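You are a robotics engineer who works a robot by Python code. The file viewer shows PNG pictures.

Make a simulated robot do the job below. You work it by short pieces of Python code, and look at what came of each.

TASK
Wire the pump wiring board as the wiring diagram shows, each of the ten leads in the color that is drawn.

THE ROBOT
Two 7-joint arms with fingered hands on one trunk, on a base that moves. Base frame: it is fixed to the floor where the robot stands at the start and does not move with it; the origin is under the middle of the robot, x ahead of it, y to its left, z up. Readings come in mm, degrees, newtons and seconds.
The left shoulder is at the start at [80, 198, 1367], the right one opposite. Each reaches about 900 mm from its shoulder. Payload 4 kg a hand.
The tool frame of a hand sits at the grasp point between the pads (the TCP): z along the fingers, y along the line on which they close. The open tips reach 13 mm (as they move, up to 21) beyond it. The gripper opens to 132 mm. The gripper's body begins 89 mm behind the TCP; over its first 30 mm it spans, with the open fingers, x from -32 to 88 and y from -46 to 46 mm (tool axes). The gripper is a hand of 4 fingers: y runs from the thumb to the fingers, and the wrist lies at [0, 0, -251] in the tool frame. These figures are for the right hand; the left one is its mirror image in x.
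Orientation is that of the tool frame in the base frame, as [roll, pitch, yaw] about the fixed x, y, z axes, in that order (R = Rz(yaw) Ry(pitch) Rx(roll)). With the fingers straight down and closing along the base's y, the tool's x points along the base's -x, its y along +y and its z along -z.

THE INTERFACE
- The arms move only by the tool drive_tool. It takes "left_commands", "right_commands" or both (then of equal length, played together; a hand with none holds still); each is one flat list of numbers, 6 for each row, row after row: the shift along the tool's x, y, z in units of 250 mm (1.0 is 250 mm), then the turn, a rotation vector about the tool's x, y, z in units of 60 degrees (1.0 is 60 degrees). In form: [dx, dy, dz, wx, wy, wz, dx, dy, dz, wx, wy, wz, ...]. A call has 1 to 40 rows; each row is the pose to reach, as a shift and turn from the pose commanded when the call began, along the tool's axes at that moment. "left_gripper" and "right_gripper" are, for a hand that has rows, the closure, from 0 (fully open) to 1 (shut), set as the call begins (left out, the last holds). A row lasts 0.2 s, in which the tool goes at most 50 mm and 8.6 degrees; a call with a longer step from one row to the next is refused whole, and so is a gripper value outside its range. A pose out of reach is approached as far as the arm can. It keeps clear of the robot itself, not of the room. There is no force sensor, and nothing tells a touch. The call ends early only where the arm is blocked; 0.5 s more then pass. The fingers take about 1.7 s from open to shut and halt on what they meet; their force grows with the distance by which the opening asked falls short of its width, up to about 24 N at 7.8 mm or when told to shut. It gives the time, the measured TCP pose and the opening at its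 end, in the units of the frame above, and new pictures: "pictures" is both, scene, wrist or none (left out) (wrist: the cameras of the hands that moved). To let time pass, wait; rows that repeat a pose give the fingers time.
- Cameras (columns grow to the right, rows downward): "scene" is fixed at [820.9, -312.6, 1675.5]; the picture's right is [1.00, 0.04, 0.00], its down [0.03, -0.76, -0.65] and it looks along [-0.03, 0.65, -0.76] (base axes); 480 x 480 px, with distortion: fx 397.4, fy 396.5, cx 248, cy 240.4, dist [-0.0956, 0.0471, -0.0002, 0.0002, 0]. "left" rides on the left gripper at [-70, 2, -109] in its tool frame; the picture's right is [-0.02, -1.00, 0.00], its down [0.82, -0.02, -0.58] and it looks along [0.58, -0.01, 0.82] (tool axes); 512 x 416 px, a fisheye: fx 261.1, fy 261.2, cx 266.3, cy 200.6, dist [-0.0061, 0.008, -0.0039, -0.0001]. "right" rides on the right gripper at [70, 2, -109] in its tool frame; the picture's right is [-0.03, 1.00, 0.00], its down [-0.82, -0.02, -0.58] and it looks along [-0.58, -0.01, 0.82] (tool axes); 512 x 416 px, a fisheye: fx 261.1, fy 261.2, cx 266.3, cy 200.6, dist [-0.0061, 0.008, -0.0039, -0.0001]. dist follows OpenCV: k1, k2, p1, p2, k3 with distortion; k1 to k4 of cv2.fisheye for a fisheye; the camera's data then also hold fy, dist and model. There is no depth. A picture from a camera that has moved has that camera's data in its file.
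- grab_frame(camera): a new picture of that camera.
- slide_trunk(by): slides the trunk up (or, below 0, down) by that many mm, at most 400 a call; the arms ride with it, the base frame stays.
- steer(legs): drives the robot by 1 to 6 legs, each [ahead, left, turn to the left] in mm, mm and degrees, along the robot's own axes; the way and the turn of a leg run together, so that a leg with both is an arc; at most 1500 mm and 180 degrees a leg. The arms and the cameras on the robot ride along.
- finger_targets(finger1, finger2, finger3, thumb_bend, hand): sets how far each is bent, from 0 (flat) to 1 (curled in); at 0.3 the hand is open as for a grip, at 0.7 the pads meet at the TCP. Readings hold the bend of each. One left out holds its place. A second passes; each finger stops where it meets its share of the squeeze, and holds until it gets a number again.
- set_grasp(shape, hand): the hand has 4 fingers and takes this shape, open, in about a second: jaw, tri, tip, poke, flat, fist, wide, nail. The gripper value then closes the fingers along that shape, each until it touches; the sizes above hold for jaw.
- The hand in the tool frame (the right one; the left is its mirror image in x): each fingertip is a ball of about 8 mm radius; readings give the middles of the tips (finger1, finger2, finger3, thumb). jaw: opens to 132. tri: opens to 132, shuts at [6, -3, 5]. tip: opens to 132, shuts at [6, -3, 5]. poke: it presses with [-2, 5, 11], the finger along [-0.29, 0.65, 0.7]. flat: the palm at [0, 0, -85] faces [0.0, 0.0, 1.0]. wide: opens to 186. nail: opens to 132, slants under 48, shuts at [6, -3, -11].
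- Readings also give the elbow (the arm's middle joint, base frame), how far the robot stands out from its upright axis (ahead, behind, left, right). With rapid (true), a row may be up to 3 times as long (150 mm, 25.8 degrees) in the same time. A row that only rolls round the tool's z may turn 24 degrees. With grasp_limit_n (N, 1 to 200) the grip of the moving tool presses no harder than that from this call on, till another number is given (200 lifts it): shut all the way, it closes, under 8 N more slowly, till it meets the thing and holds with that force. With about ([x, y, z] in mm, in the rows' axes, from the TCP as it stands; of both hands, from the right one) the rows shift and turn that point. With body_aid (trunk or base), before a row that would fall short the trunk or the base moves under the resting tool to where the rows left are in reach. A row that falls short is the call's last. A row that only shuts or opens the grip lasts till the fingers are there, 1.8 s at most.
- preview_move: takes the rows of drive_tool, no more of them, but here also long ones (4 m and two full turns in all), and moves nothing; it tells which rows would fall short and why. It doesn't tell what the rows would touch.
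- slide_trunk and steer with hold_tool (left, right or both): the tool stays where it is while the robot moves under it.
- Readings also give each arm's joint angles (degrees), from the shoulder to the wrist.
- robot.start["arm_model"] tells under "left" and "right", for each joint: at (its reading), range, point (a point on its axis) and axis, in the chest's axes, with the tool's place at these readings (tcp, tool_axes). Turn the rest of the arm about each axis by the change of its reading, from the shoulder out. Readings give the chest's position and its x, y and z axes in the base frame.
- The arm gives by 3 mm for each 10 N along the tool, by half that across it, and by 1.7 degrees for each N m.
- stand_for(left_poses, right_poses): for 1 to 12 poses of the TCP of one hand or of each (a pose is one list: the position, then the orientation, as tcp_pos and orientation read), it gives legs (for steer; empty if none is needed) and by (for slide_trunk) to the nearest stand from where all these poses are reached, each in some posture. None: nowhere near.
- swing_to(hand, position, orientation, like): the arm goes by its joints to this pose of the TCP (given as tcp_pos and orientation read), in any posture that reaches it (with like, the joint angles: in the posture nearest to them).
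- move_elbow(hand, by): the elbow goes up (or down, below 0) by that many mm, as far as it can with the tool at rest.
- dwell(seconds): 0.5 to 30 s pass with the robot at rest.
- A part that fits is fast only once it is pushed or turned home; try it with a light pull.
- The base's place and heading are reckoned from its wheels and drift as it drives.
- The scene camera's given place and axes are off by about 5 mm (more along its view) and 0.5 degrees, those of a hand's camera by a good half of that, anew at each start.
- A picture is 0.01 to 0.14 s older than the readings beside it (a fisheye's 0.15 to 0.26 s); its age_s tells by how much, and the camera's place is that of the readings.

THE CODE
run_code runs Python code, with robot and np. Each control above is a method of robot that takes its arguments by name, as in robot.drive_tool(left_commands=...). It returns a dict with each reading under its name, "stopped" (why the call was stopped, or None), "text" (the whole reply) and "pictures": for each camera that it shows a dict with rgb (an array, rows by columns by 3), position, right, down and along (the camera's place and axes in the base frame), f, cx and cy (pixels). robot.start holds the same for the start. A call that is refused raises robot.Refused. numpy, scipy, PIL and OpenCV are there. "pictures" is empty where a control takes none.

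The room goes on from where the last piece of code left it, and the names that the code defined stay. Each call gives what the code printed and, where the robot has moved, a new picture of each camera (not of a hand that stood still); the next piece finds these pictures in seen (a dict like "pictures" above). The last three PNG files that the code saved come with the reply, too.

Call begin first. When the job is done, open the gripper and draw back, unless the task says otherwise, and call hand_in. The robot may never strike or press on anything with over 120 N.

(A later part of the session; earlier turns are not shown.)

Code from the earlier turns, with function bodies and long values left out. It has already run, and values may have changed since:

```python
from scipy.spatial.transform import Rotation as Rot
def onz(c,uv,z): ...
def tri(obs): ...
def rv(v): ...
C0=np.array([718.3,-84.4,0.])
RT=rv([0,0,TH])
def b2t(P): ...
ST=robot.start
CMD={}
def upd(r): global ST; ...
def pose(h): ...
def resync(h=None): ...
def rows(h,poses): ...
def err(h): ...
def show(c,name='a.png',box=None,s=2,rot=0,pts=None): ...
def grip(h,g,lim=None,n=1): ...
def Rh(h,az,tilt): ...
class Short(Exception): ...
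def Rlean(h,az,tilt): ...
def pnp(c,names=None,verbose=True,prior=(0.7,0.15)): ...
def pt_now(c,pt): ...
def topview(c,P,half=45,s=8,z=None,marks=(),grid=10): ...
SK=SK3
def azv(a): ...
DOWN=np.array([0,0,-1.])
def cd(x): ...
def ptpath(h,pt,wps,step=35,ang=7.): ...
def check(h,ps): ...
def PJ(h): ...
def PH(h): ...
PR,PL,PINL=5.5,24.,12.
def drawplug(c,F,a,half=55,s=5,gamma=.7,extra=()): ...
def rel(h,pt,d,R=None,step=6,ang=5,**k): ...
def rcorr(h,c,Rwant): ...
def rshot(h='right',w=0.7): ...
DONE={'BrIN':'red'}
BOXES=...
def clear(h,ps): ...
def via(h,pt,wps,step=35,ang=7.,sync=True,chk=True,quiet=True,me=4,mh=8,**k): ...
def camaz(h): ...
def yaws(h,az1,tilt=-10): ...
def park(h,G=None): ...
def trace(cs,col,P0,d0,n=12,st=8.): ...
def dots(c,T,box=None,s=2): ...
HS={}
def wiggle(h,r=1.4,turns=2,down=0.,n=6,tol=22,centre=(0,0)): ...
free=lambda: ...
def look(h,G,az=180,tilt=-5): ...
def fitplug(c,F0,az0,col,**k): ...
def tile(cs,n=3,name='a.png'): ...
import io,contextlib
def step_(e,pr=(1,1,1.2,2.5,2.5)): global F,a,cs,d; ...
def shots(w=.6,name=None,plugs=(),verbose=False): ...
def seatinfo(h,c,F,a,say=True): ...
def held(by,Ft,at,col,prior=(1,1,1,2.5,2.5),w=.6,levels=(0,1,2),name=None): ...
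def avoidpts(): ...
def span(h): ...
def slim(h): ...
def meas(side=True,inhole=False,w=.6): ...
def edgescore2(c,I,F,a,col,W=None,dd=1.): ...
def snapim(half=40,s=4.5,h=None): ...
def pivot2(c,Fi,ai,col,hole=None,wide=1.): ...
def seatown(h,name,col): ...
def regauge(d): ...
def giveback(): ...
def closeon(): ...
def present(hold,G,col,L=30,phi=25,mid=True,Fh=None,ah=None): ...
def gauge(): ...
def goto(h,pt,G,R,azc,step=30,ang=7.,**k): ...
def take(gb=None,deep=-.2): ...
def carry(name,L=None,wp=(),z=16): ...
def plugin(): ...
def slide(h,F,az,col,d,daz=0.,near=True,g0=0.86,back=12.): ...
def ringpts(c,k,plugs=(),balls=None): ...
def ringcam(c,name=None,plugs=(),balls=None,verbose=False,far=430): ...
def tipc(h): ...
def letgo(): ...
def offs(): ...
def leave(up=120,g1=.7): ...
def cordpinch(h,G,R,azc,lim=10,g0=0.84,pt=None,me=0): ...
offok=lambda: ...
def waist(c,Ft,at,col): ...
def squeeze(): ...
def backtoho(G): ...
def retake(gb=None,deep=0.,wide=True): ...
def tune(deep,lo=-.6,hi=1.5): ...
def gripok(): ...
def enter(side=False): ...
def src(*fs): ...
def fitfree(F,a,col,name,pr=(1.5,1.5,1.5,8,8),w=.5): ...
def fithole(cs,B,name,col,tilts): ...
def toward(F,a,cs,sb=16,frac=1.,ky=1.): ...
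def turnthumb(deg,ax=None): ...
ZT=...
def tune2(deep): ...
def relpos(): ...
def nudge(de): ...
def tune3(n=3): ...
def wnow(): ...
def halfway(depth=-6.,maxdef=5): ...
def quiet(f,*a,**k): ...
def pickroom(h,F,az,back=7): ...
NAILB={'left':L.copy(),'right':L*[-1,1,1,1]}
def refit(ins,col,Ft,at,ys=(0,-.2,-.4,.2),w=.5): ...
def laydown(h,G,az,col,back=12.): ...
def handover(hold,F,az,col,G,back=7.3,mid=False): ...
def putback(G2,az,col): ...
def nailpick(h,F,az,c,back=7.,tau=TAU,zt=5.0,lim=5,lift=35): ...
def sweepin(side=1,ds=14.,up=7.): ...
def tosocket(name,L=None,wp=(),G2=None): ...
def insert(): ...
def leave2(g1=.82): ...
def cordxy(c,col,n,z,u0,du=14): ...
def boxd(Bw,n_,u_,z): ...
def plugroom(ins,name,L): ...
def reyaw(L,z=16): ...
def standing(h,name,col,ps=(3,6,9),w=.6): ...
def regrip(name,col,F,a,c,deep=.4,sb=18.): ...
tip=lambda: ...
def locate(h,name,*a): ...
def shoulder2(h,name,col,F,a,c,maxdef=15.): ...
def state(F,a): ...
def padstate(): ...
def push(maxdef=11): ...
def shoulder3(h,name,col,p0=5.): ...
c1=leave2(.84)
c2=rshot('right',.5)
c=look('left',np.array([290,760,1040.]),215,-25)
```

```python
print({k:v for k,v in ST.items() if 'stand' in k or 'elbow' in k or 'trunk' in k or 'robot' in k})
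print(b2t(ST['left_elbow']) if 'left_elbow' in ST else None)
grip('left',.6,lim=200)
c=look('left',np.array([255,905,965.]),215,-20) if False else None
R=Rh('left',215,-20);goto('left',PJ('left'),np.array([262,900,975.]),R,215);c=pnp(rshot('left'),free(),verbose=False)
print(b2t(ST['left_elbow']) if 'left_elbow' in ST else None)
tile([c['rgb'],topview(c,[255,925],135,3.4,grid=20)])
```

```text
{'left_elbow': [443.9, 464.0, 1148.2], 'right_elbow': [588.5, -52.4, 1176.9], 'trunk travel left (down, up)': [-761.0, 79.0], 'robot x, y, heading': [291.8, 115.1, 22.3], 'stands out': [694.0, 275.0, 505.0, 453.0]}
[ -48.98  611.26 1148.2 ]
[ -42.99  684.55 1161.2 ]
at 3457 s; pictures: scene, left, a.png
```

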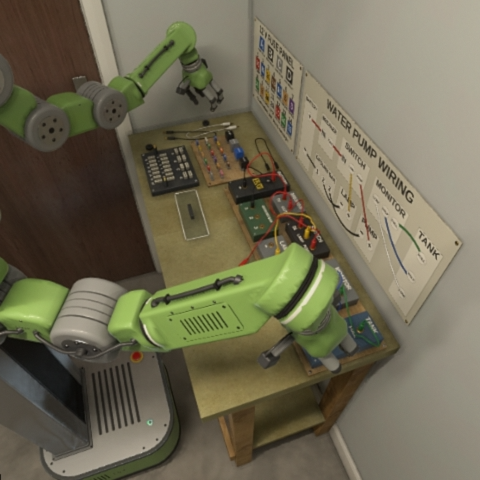

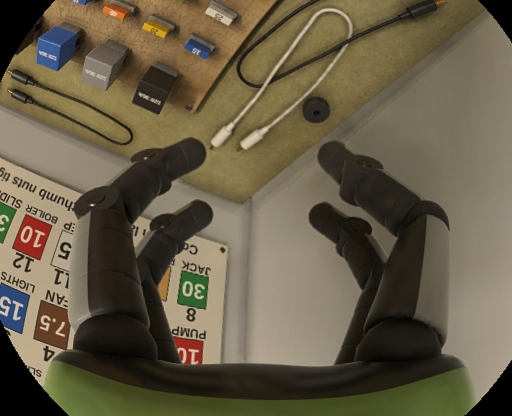

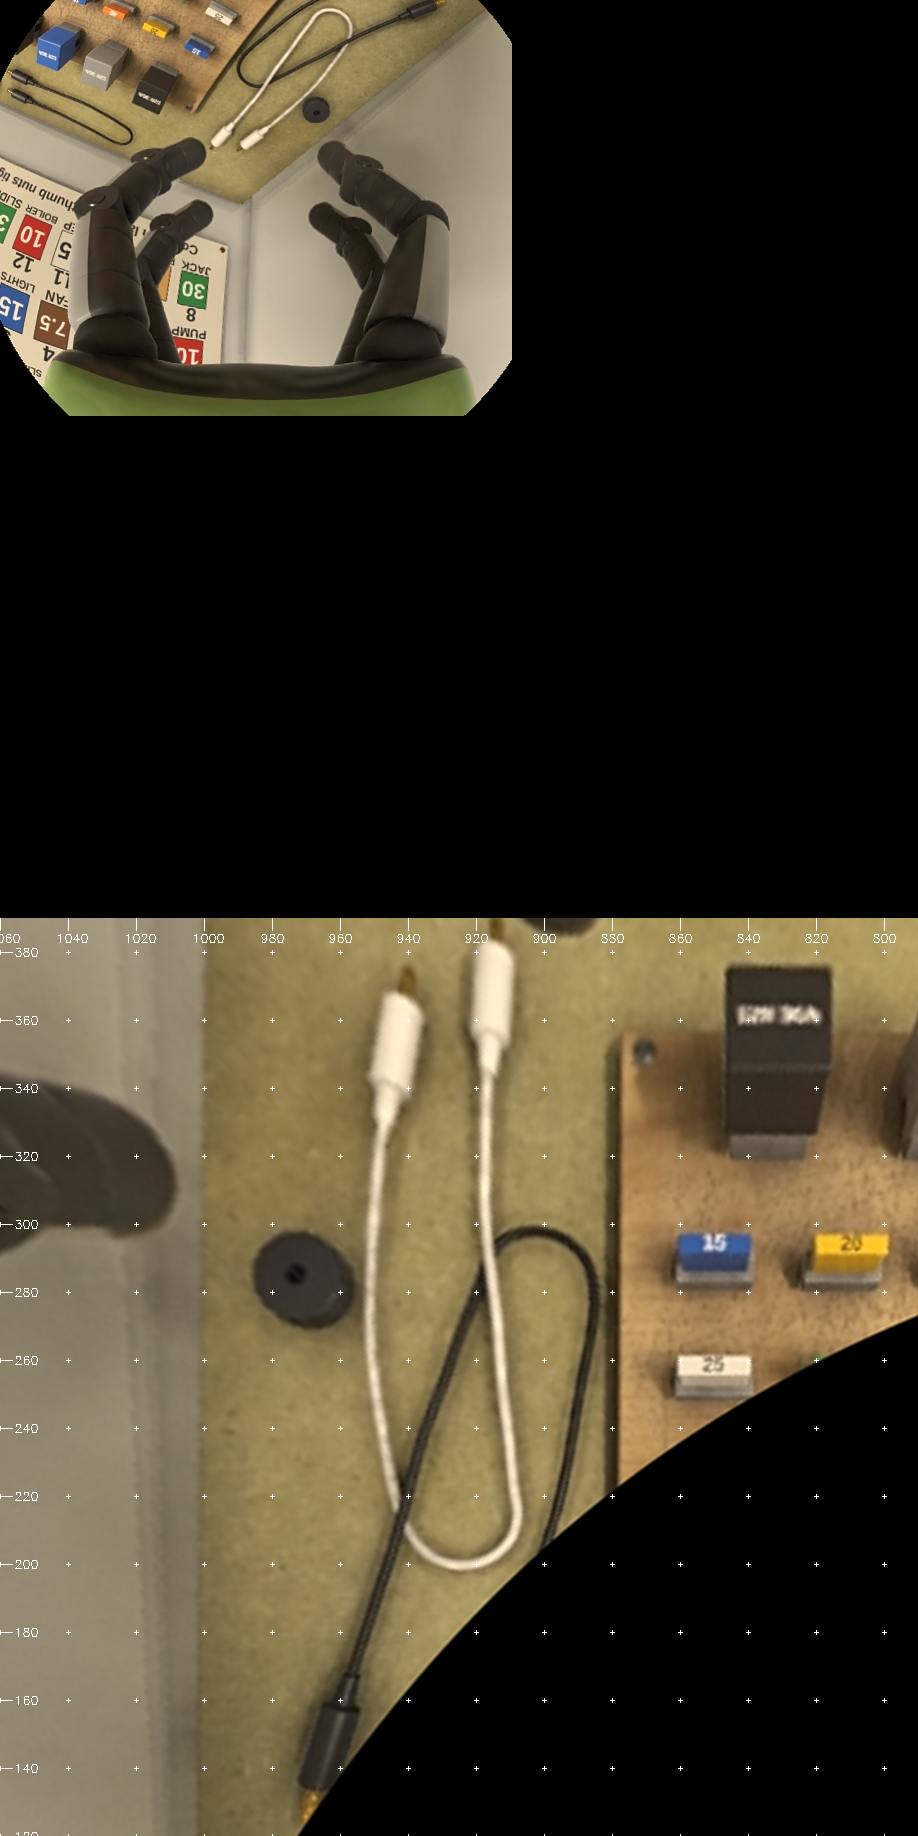

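```python
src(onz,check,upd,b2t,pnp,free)
def ray(c,px):
    A=onz(c,np.array([px],float),0.)[0];d=A-c['position'];return c['position'],d/np.linalg.norm(d)
tile([show(c,None,(190,170,310,370),4)])
Fw,azw,sc=fitplug(c,np.array([382,915,ZT+5.3]),2,'white');print(Fw,azw,sc)
Fw2,azw2,sc=fitplug(c,np.array([366,942,ZT+5.3]),-10,'white');print(Fw2,azw2,sc)
print(c['position'])
```

```text
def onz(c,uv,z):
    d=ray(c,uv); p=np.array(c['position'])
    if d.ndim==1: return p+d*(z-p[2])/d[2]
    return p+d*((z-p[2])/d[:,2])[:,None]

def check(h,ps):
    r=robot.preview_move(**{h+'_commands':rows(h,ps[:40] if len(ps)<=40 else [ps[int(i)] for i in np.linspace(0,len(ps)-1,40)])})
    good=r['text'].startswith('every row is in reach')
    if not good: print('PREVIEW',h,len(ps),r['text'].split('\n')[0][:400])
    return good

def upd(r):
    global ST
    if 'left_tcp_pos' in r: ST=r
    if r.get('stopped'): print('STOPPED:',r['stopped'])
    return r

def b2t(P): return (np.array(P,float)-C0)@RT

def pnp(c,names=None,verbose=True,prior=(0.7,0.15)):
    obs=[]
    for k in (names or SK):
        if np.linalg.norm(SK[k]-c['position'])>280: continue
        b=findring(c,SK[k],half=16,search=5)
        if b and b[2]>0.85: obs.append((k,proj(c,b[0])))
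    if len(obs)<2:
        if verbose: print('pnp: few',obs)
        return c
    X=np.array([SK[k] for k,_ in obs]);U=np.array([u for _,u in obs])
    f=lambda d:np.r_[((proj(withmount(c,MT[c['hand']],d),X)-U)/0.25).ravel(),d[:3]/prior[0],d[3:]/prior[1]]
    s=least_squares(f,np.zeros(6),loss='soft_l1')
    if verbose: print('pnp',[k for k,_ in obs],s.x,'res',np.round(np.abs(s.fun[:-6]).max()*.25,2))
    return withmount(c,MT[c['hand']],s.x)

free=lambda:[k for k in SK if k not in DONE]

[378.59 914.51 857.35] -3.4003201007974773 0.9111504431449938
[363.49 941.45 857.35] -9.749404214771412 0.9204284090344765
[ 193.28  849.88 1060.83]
at 3457 s; pictures: a.png
```

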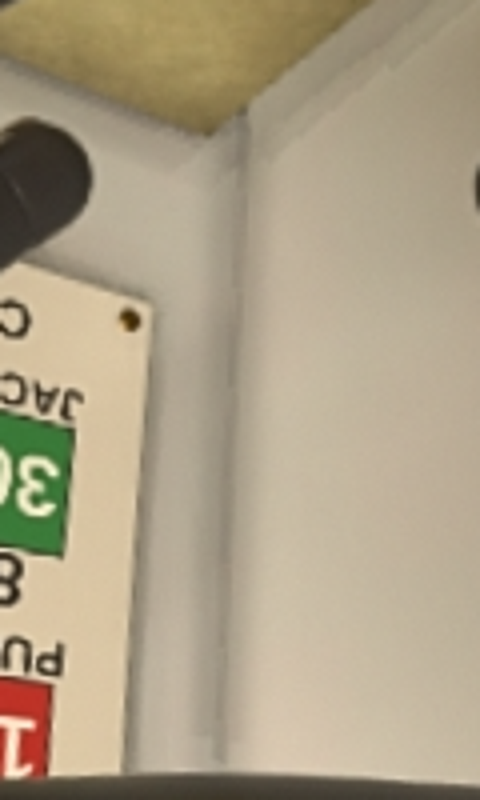

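```python
import linecache,re
def findsrc(name):
    out=[]
    for k,v in list(linecache.cache.items()):
        if not k.startswith('code') or len(v)<3: continue
        t=''.join(v[2])
        for m in re.finditer(r'^def %s\(.*?(?=^\S|\Z)'%name,t,re.S|re.M): out.append((k,m.group(0)))
    return out
for k,t in findsrc('ray'): print(k,'\n',t)
print([k for k,t in findsrc('locate')],[k for k,t in findsrc('take')],[k for k,t in findsrc('state')],[k for k,t in findsrc('insert')],[k for k,t in findsrc('standing')],[k for k,t in findsrc('refit')],[k for k,t in findsrc('toward')],[k for k,t in findsrc('quiet')],[k for k,t in findsrc('regrip')])
```

```text
code2 
 def ray(c,uv):
    p=np.array(uv,float).reshape(-1,1,2)
    if c['model']=='fisheye': n=cv2.fisheye.undistortPoints(p,camK(c),np.array(c['dist'],float))
    else: n=cv2.undistortPoints(p,camK(c),np.array(c['dist'],float))
    n=n.reshape(-1,2); d=np.c_[n,np.ones(len(n))]@camR(c).T
    d/=np.linalg.norm(d,axis=1)[:,None]
    return d[0] if np.ndim(uv)==1 else d

code321 
 def ray(c,px):
    A=onz(c,np.array([px],float),0.)[0];d=A-c['position'];return c['position'],d/np.linalg.norm(d)

['code73', 'code79', 'code264', 'code304'] ['code71', 'code82', 'code112', 'code165', 'code186'] ['code305'] ['code280'] ['code299'] ['code266'] ['code239'] ['code147', 'code259'] ['code300']
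at 3457 s; pictures: none, as the robot has not moved
```

```python
exec(findsrc('ray')[0][1]);print(findsrc('quiet')[0][1])
for px in([190+241/4,170+200/4],[190+232/4,170+420/4],[190+222/4,170+730/4]):
    d=ray(c,np.array(px)-.375);P=c['position'];print([(n_,(P+d*(n_-P[0])/d[0]).round(0)) for n_ in(465,470,480)])
print(onz(c,np.array([190+208/4,170+137/4]),ZT))
```

```text
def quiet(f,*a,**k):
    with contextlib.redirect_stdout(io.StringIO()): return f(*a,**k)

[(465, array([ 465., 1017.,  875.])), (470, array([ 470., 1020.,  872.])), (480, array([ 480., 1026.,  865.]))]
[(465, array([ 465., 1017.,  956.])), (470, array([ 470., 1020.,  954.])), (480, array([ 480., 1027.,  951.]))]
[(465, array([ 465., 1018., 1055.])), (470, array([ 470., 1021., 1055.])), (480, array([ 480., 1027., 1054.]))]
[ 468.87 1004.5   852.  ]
at 3457 s; pictures: none, as the robot has not moved
```

```python
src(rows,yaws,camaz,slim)
t2b=lambda P:np.array(P,float)@RT.T+C0
def basepose(h,pt,G,R):
    return list(map(float,t2b(G-R@pt)))+list(map(float,Rot.from_matrix(RT@R).as_euler('xyz',degrees=True)))
for tau,dy in((10,0),(20,0),(28,0),(28,15)):
    G=Fw-azv(azw)*10;R=Rlean('left',azw+dy,tau)
    r=robot.stand_for(left_poses=[basepose('left',PH('left'),G,R),basepose('left',PH('left'),G+[0,0,60],R)]);print(tau,dy,r['text'][:200])
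```

```text
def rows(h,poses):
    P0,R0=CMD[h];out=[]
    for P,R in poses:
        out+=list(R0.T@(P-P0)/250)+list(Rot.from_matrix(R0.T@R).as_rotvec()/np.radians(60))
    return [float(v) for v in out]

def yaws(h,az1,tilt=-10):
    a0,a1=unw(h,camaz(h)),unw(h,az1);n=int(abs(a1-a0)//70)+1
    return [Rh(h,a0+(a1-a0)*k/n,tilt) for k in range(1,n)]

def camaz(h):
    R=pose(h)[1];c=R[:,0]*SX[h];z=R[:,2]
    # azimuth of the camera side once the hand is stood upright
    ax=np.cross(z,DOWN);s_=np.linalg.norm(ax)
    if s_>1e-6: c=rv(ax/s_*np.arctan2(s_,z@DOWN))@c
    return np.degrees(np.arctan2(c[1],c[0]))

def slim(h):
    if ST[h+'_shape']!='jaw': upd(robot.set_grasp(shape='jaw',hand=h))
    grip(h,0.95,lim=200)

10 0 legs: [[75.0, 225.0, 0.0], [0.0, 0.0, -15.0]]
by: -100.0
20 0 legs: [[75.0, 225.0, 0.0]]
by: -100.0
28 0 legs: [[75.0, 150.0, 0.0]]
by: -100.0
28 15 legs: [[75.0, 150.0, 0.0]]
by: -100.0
at 3457 s; pictures: scene
```

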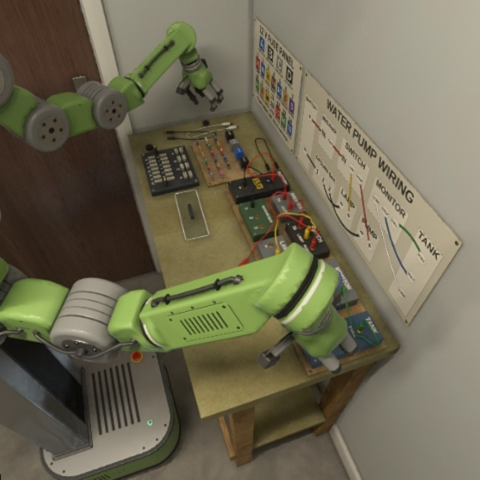

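```python
via('left',PJ('left'),[(np.array([230,840,1100.]),Rh('left',200,-30)),(np.array([220,800,1190.]),Rh('left',195,-35))],step=30)
via('right',PJ('right'),[(np.array([200,-20,1210.]),Rh('right',-160,-35))],step=30)
r=upd(robot.slide_trunk(by=-170));resync();print(pose('left')[0],pose('right')[0],b2t(ST['chest position']),b2t(ST['left_elbow']),b2t(ST['right_elbow']))
upd(robot.set_grasp(shape='nail',hand='left'));grip('left',.86,lim=200)
for tau,dy in((20,0),(20,15),(25,10),(28,0),(28,15)):
    G=Fw-azv(azw)*10;R=Rlean('left',azw+dy,tau);ps=ptpath('left',PH('left'),[(G+[0,0,70],R),(G,R)],35,7);print(tau,dy,check('left',ps))
```

```text
[ 229.69  804.22 1035.4 ] [ 209.09  -17.72 1055.3 ] [-319.76  344.68 1183.7 ] [ -84.66  648.43 1018.6 ] [-107.68   55.69 1043.9 ]
PREVIEW left 9 left hand would fall short: row 7, 8, 9 (row 7: the arm is stretched; short by 14.0 mm and 2.0 degrees; no clear posture reaches the last pose from here; it does with the base 100.0 mm ahead and 0.0 to the left; it does with the tool turned by [26.0, -14.0, 7.0] degrees about the base axes; with body_aid the robot looks for a place from which the rows are in reach)
20 0 False
PREVIEW left 9 left hand would fall short: row 7, 8, 9 (row 7: the arm is stretched; short by 6.0 mm and 0.0 degrees; no clear posture reaches the last pose from here; it does with the base 100.0 mm ahead and 0.0 to the left; it does with the tool turned by [28.0, -7.0, 7.0] degrees about the base axes; with body_aid the robot looks for a place from which the rows are in reach)
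20 15 False
25 10 True
28 0 True
28 15 True
at 3467 s; pictures: scene, right, left
```

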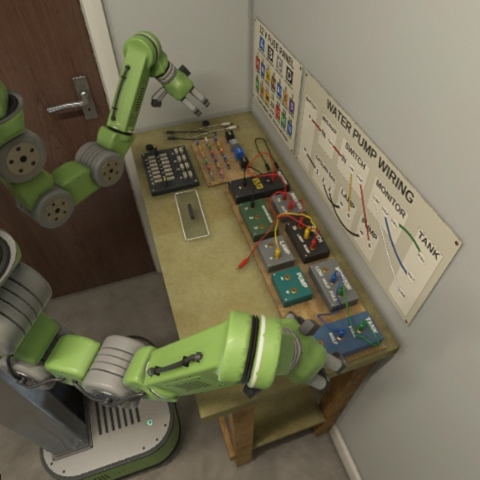

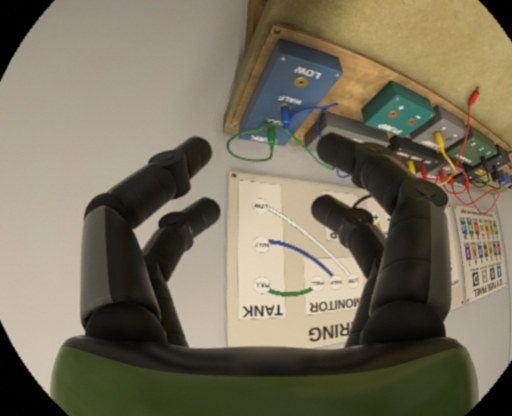

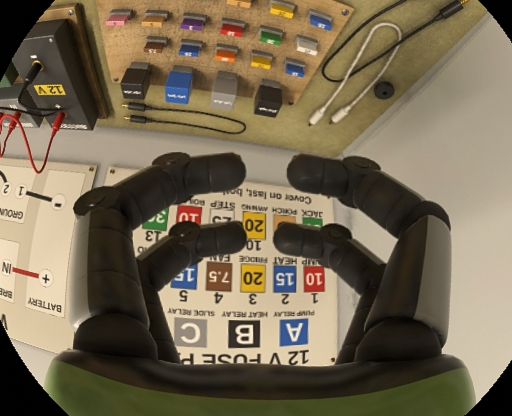

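```python
BOXES[3]=((15,182),(645,865),895);BOXES[4]=((198,358),(640,880),864)
BOXES+= [((210,295),(650,866),884),((318,348),(665,850),892),((270,297),(956,986),872)]
def envclear(B):
    P,r=B[:,:3],B[:,3];best=[(np.min(470-P[:,0]-r),'wall'),(np.min(1018-P[:,1]-r),'leftwall')]
    for i,(n_,u_,z) in enumerate(BOXES):
        d=np.c_[np.maximum(np.maximum(n_[0]-P[:,0],P[:,0]-n_[1]),0),np.maximum(np.maximum(u_[0]-P[:,1],P[:,1]-u_[1]),0),np.maximum(P[:,2]-z,0)]
        best.append((np.min(np.linalg.norm(d,axis=1)-r),'box%d'%i))
    for k in DONE:
        S=SK[k];d=np.c_[P[:,0]-S[0],P[:,1]-S[1],np.maximum(P[:,2]-S[2]-30,0)];best.append((np.min(np.linalg.norm(d,axis=1)-r-5),k))
    return min(best)
h='left';upd(robot.set_grasp(shape='jaw',hand=h));grip(h,.875,lim=200)
R=Rlean(h,0,28);G=Fw-azv(azw)*11
via(h,PJ(h),[(G+[-30,-10,110],R),(G+[0,0,45],R)],step=25)
c=rshot(h,.6);Fw,azw,sc=fitplug(c,Fw,azw,'white');Fw2,azw2,s2=fitplug(c,Fw2,azw2,'white');print(Fw,azw,sc,Fw2,azw2,s2,b2t(ST['left_elbow']))
G=Fw-azv(azw)*11+[0,-2,0];G[2]=ZT+10.6;R2=Rlean(h,-12,30);G2=G+[16,-20,.5]
print(clear(h,[(G-R@PJ(h),R),(G2-R2@PJ(h),R2)]),check(h,ptpath(h,PJ(h),[(G,R),(G2,R2)],20,7)))
tile([c['rgb']])
```

```text
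[377.82 917.03 857.35] -3.6302495973051983 0.887710484280456 [362.77 943.95 857.35] -9.522809318181888 0.9083963802175147 [  16.    736.32 1103.9 ]
((np.float64(0.9159874277216584), 'box8'), np.float64(820.2010648177736)) True
at 3474 s; pictures: scene, left, a.png
```

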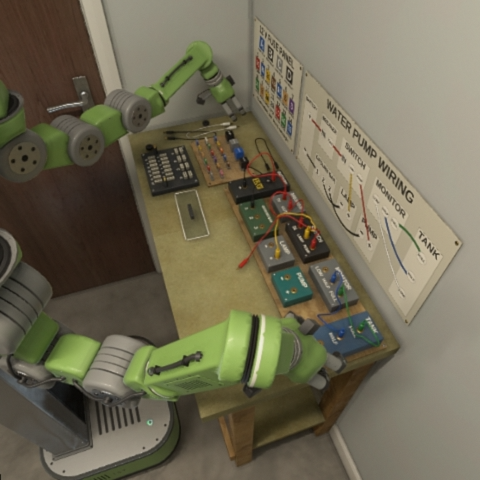

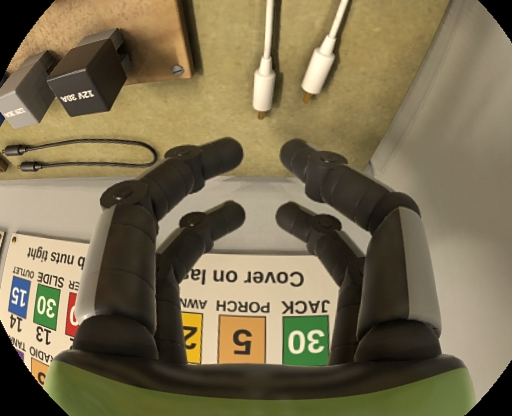

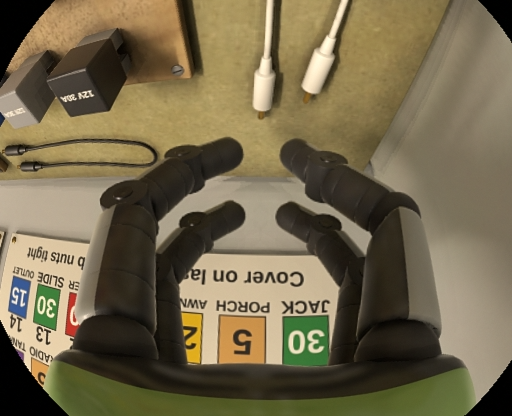

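```python
R2=Rlean(h,0,32);G2=G+[27,-5,.5];Rn=Rlean(h,-2,31);Gn=np.r_[G2[:2]+[3,0],ZT+5]
Lb=NAILB[h];print(clear(h,[(G-R@PJ(h),R),(G2-R2@PJ(h),R2)]),check(h,ptpath(h,PJ(h),[(G,R),(G2,R2)],20,7)),check(h,ptpath(h,PH(h),[(Gn+[0,0,40],Rn),(Gn,Rn)],20,7)))
Bw=np.c_[Lb[:,:3]@Rn.T+Gn-Rn@PH(h),Lb[:,3]];print(envclear(Bw[Bw[:,2]-Bw[:,3]>ZT+3]),(Bw[:,2]-Bw[:,3]).round(0)[-10:])
if not check(h,ptpath(h,PH(h),[(Gn+[0,0,40],Rn),(Gn,Rn)],20,7)): raise Short()
rel(h,PJ(h),G+[0,0,7]-pt_now(c,PJ(h)),rcorr(h,c,R),step=8);c=rshot(h,.5);rel(h,PJ(h),G-pt_now(c,PJ(h)),step=3)
grip(h,1.0,lim=4);grip(h,1.0);c1=rshot(h,.5);print(pt_now(c1,PJ(h))-G,span(h))
rel(h,PJ(h),[27,-5,.5],rv(np.radians(-4)*np.array([0,1.,0]))@CMD[h][1],step=6);grip(h,.86,lim=200);rel(h,PJ(h),[-8,0,45],step=10)
c=rshot(h,.6);Fw,azw,sc=fitplug(c,Fw+[27,-5,0],azw,'white');print(Fw,azw,sc)
tile([c1['rgb'],c['rgb']])
```

```text
PREVIEW left 4 left hand would fall short: row 2, 3, 4 (row 2: the arm is stretched; short by 7.0 mm and 1.0 degrees; the last pose is in reach with the trunk moved by -100.0 mm; with body_aid the robot looks for a place from which the rows are in reach)
((np.float64(2.023130134721212), 'box4'), np.float64(815.8550030694328)) True False
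(np.float64(3.6430679685557834), 'box0') [ 922.  942.  952.  982. 1004. 1023.  961.  903.  922.  938.]
PREVIEW left 4 left hand would fall short: row 2, 3, 4 (row 2: the arm is stretched; short by 7.0 mm and 1.0 degrees; the last pose is in reach with the trunk moved by -100.0 mm; with body_aid the robot looks for a place from which the rows are in reach)
Traceback (most recent call last):
  File "code327", line 4, in <module>
    if not check(h,ptpath(h,PH(h),[(Gn+[0,0,40],Rn),(Gn,Rn)],20,7)): raise Short()
                                                                     ^^^^^^^^^^^^^
Short
at 3474 s; pictures: scene
```

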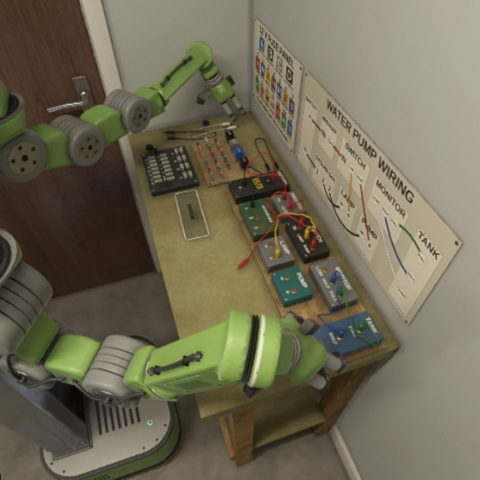

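```python
for dn,yaw,tau in((22,8,31),(22,12,31),(22,8,34),(27,12,33)):
    Rn=Rlean(h,yaw,tau);Gn=np.r_[G[:2]+[dn+3,-4],ZT+5];Bw=np.c_[Lb[:,:3]@Rn.T+Gn-Rn@PH(h),Lb[:,3]]
    with contextlib.redirect_stdout(io.StringIO()): ok=check(h,ptpath(h,PH(h),[(Gn+[0,0,40],Rn),(Gn+[3,0,0],Rn)],20,7))
    print(dn,yaw,tau,ok,[boxd(Bw,*BOXES[i]) for i in(4,7,8,9)])
```

```text
22 8 31 True [21.6, 30.6, 15.8, 56.0]
22 12 31 True [24.8, 26.3, 18.0, 53.4]
22 8 34 True [20.1, 26.2, 13.2, 53.2]
27 12 33 True [28.1, 22.9, 19.9, 56.0]
at 3474 s; pictures: scene
```

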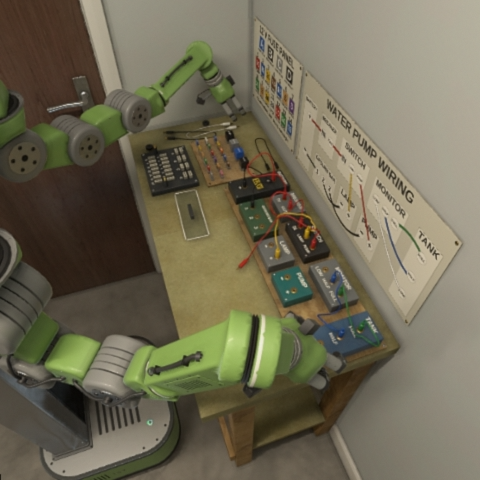

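```python
R=Rlean(h,4,30)
rel(h,PJ(h),G+[0,0,7]-pt_now(c,PJ(h)),rcorr(h,c,R),step=8);c=rshot(h,.5);rel(h,PJ(h),G-pt_now(c,PJ(h)),step=3)
grip(h,1.0,lim=4);grip(h,1.0);c1=rshot(h,.5);print(pt_now(c1,PJ(h))-G,span(h))
rel(h,PJ(h),[25,-5,.5],Rlean(h,9,31),step=6);grip(h,.86,lim=200);rel(h,PJ(h),[-8,0,45],step=10)
c=rshot(h,.6);Fw,azw,sc=fitplug(c,Fw+[25,-5,0],azw,'white');print(Fw,azw,sc)
tile([c1['rgb'],c['rgb']])
```

```text
[0.82 0.04 2.18] 14.3
[396.43 912.19 857.35] -0.9418274110274628 0.9093981425538324
at 3484 s; pictures: scene, left, a.png
```

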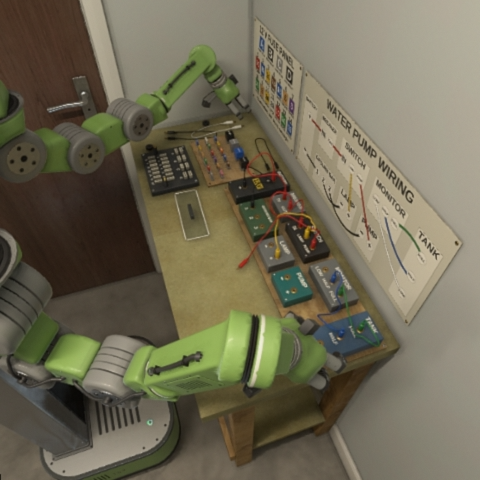

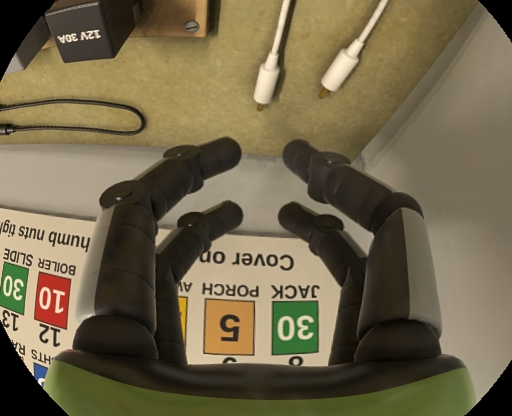

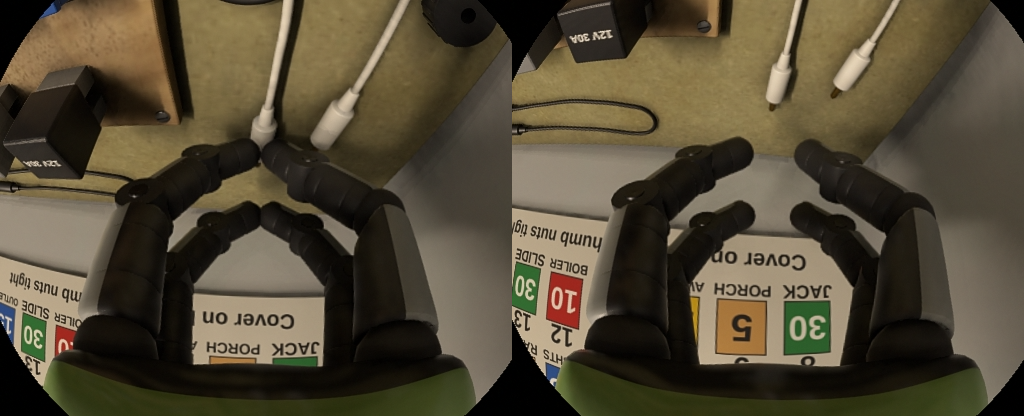

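```python
Fw2,azw2,s2=fitplug(c,Fw2,azw2,'white');print(Fw2,azw2,s2)
rel(h,PJ(h),[-10,-5,15],step=10)
upd(robot.set_grasp(shape='nail',hand=h));grip(h,.85,lim=200)
azh=azw+7;R=Rlean(h,azh,30);G=np.r_[Fw[:2]-azv(azw)[:2]*8,ZT+36];via(h,PH(h),[(G,R)],step=15)
c=rshot(h);Fw,azw,sc=fitplug(c,Fw,azw,'white');print(Fw,azw,sc)
Fp=Fw-azv(azw)*8.5+azv(azh)*8.5
c1,c2=nailpick(h,Fp,azh,c,back=8.5,tau=30,lift=25)
tile([show(k,None,(170,70,360,240),3) for k in(c1,c2)])
```

```text
[377.19 948.1  857.35] -8.1263715075885 0.9272596196746028
[396.46 913.03 857.35] -0.9847025169114736 0.9004174376167166
down [-0.19 -0.59  3.47] down [0.6  0.73 1.08] span 21.1 -> 19.6
at 3498 s; pictures: scene, left, a.png
```

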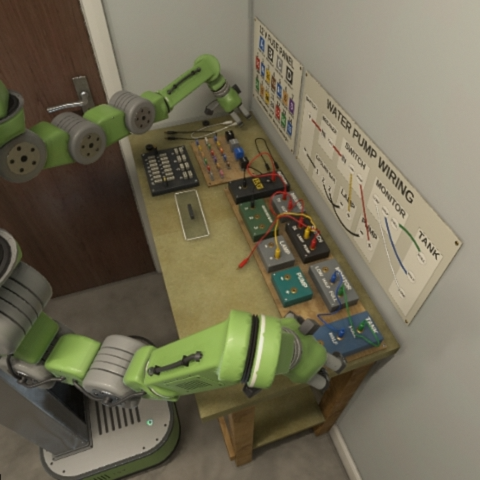

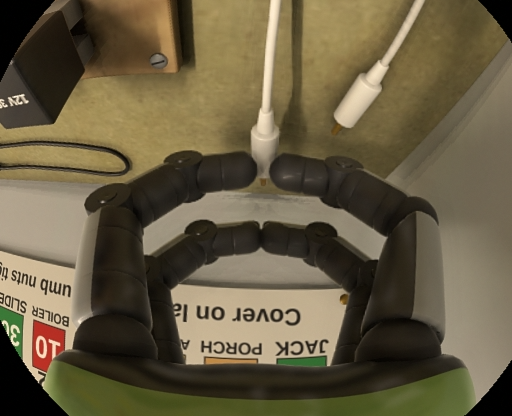

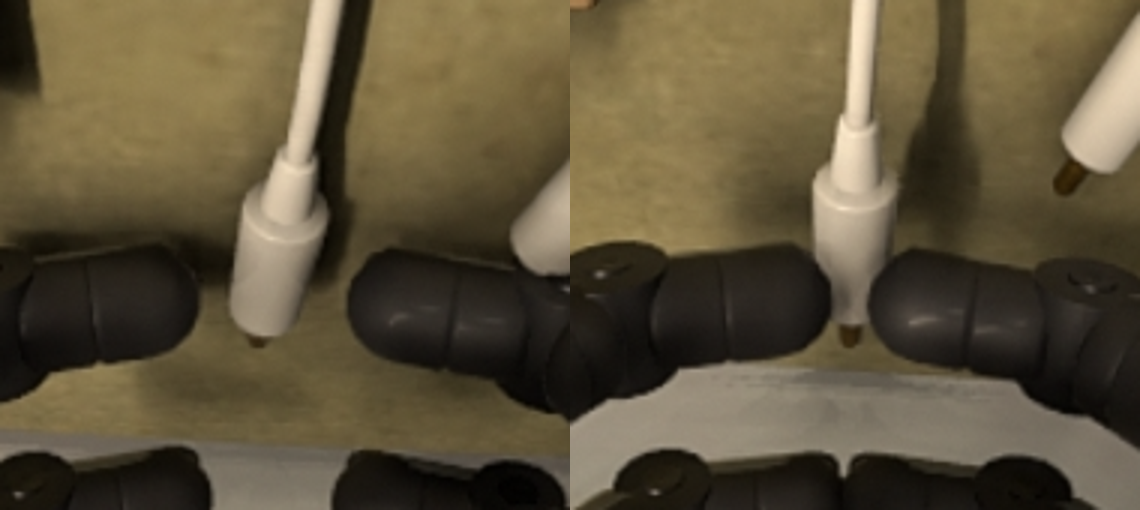

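```python
via(h,PH(h),[(np.array([350,908,930.]),Rlean(h,10,30)),(np.array([260,900,1010.]),Rlean(h,20,25)),(np.array([190,890,1080.]),Rlean(h,35,25))],step=12,me=0)
c=rshot(h,.6);s_=robot.grab_frame(camera='scene')['pictures']['scene'];print(span(h));tile([c['rgb'],show(s_,None,(120,70,280,210),3)])
```

```text
19.6
at 3505 s; pictures: scene, left, a.png
```

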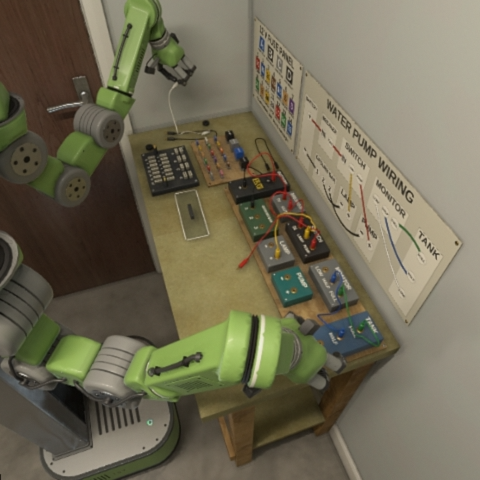

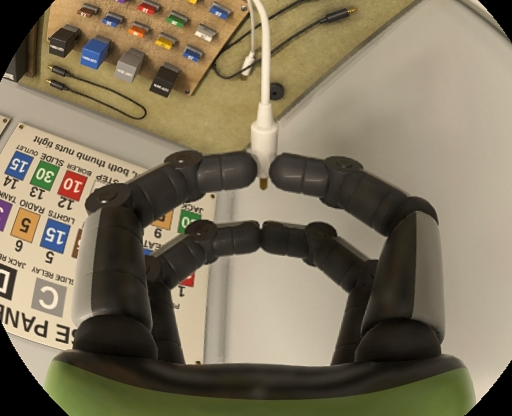

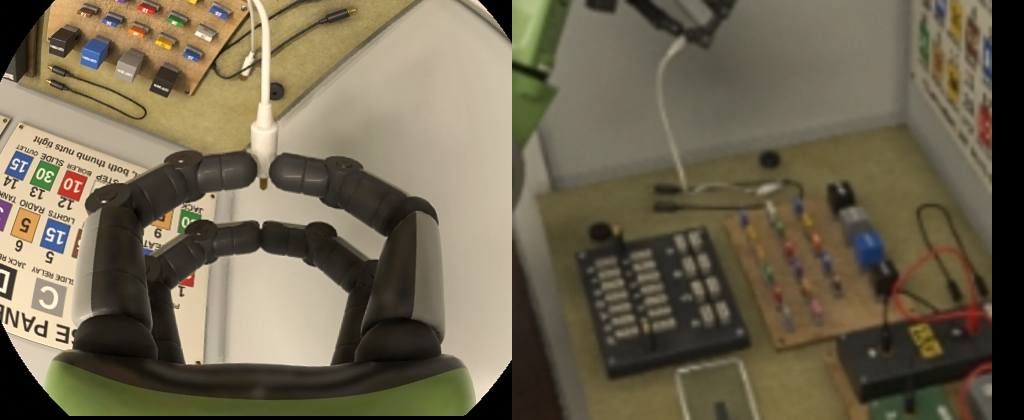

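```python
via(h,PH(h),[(np.array([200,900,1110.]),Rlean(h,35,25))],step=10,me=0)
upd(robot.slide_trunk(by=90));resync();c1=rshot(h,.5)
upd(robot.slide_trunk(by=90));resync()
c=rshot(h,.6);s_=robot.grab_frame(camera='scene')['pictures']['scene'];print(span(h),pose(h)[0]);tile([c1['rgb'],c['rgb'],show(s_,None,(120,40,280,180),3)])
```

```text
12.7 [ 215.    912.29 1290.3 ]
at 3511 s; pictures: scene, right, left, a.png
```

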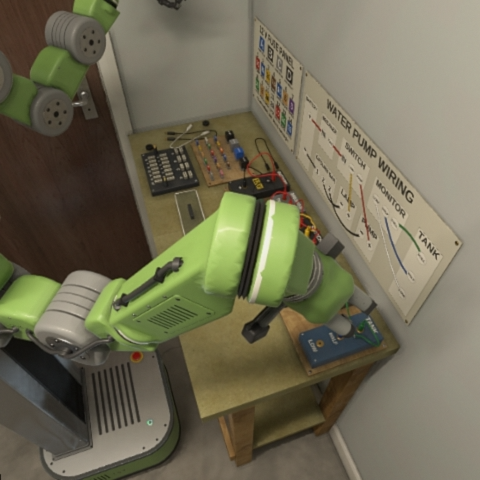

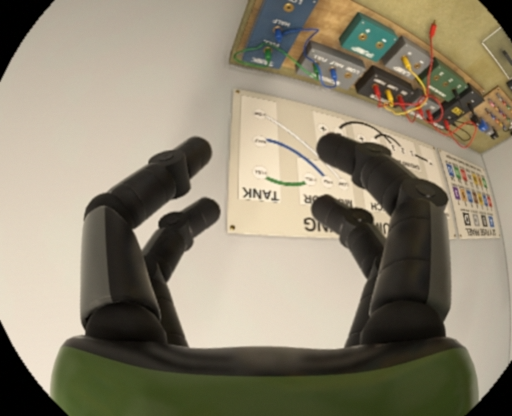

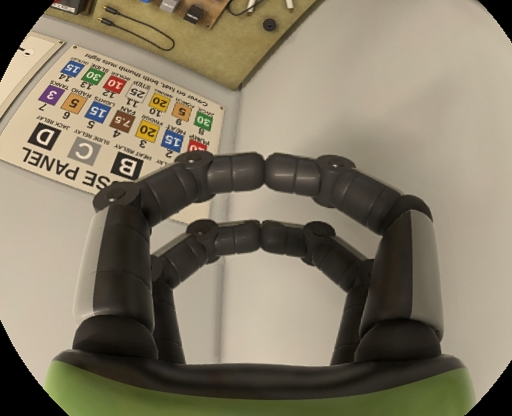

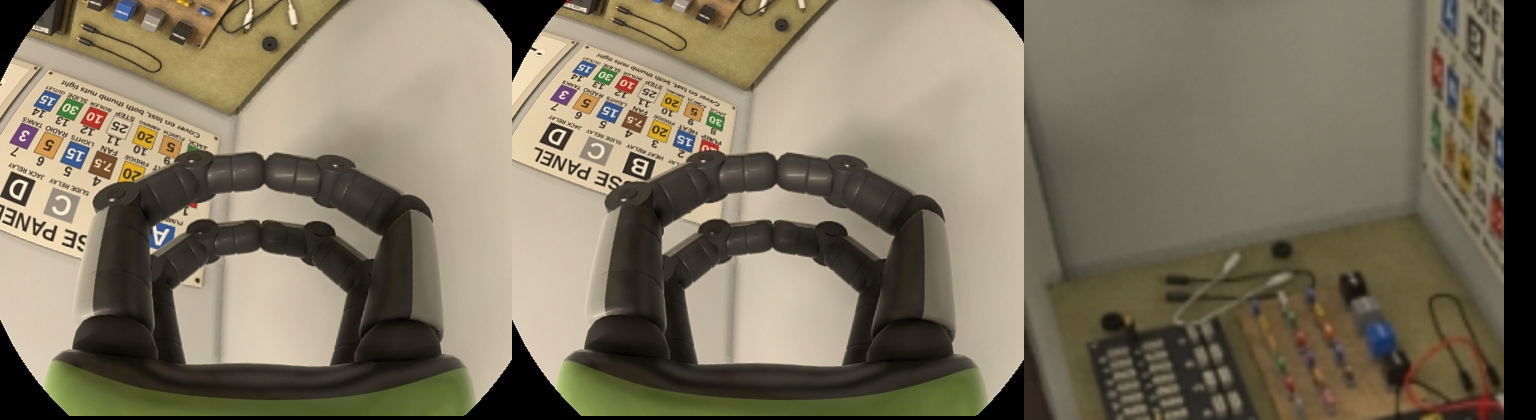

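```python
via('right',PJ('right'),[(np.array([200,-20,1100.]),Rh('right',-160,-22))],step=30)
upd(robot.set_grasp(shape='jaw',hand=h));grip(h,.6,lim=200)
R=Rh('left',215,-12);via(h,PJ(h),[(np.array([200,870,1100.]),Rh('left',215,-20)),(np.array([195,885,975.]),R)],step=30);c=rshot('left')
tile([c['rgb'],topview(c,[200,900],125,3.4,grid=20)],2)
```

```text
at 3519 s; pictures: scene, right, left, a.png
```

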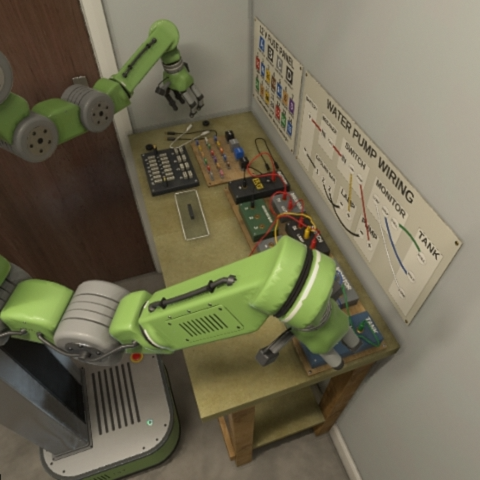

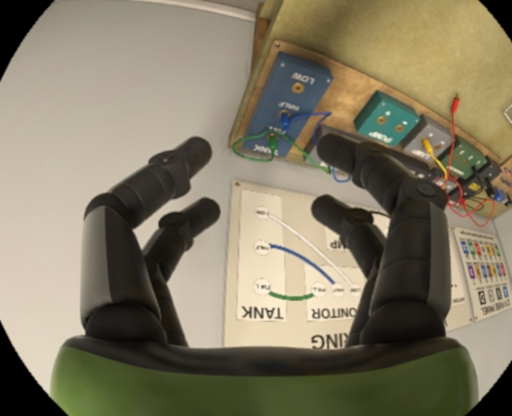

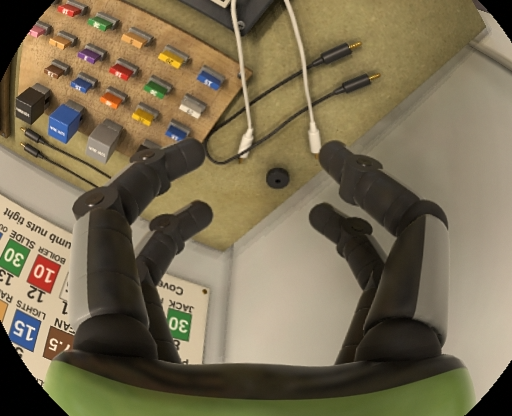

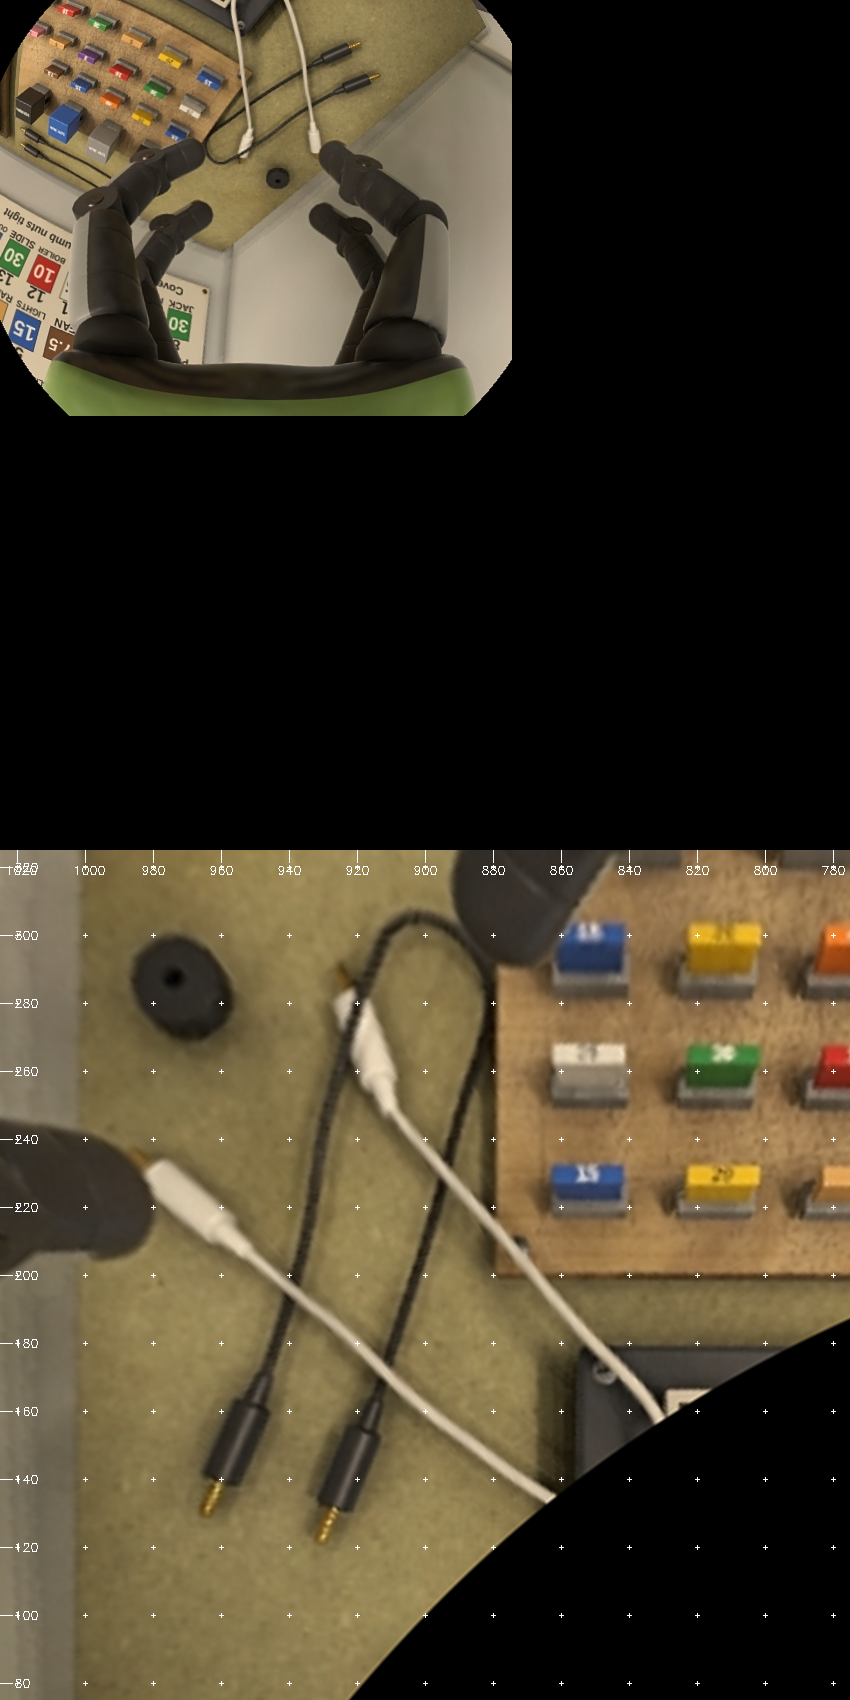

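```python
cA=c
grip(h,.4,lim=200)
via(h,PJ(h),[(np.array([150,840,985.]),Rh('left',180,-5))],step=30);cB=rshot('left')
via(h,PJ(h),[(np.array([150,850,975.]),Rh('left',225,-8)),(np.array([160,870,965.]),Rh('left',265,-15))],step=30);cC=rshot('left')
tile([cB['rgb'],cC['rgb']],2,'b.png');tile([topview(k,[150,870],100,3.6,grid=20,z=872) for k in(cB,cC)],2);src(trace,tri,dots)
```

```text
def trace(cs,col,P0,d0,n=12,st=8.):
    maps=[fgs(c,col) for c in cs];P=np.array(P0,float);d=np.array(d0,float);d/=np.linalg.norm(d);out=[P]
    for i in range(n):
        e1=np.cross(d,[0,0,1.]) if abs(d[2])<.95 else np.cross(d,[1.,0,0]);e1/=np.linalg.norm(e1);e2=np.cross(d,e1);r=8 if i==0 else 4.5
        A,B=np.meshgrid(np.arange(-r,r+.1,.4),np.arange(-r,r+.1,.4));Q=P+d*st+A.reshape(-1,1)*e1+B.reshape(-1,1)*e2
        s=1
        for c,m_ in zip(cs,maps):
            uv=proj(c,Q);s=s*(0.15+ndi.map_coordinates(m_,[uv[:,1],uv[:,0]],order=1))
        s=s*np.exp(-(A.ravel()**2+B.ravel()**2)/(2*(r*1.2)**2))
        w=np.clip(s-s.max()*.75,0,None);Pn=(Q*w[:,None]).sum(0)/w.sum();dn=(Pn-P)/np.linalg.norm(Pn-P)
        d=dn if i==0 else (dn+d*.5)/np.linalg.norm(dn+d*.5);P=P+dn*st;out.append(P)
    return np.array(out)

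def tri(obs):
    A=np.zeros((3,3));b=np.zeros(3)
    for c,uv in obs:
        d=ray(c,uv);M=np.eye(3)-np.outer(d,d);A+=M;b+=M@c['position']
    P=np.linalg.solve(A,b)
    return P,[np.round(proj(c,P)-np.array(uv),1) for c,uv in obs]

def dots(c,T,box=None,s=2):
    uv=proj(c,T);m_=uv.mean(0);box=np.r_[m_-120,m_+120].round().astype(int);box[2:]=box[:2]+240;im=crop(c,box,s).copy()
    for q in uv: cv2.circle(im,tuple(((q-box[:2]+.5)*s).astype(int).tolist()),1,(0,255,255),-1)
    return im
at 3526 s; pictures: scene, left, b.png, a.png
```

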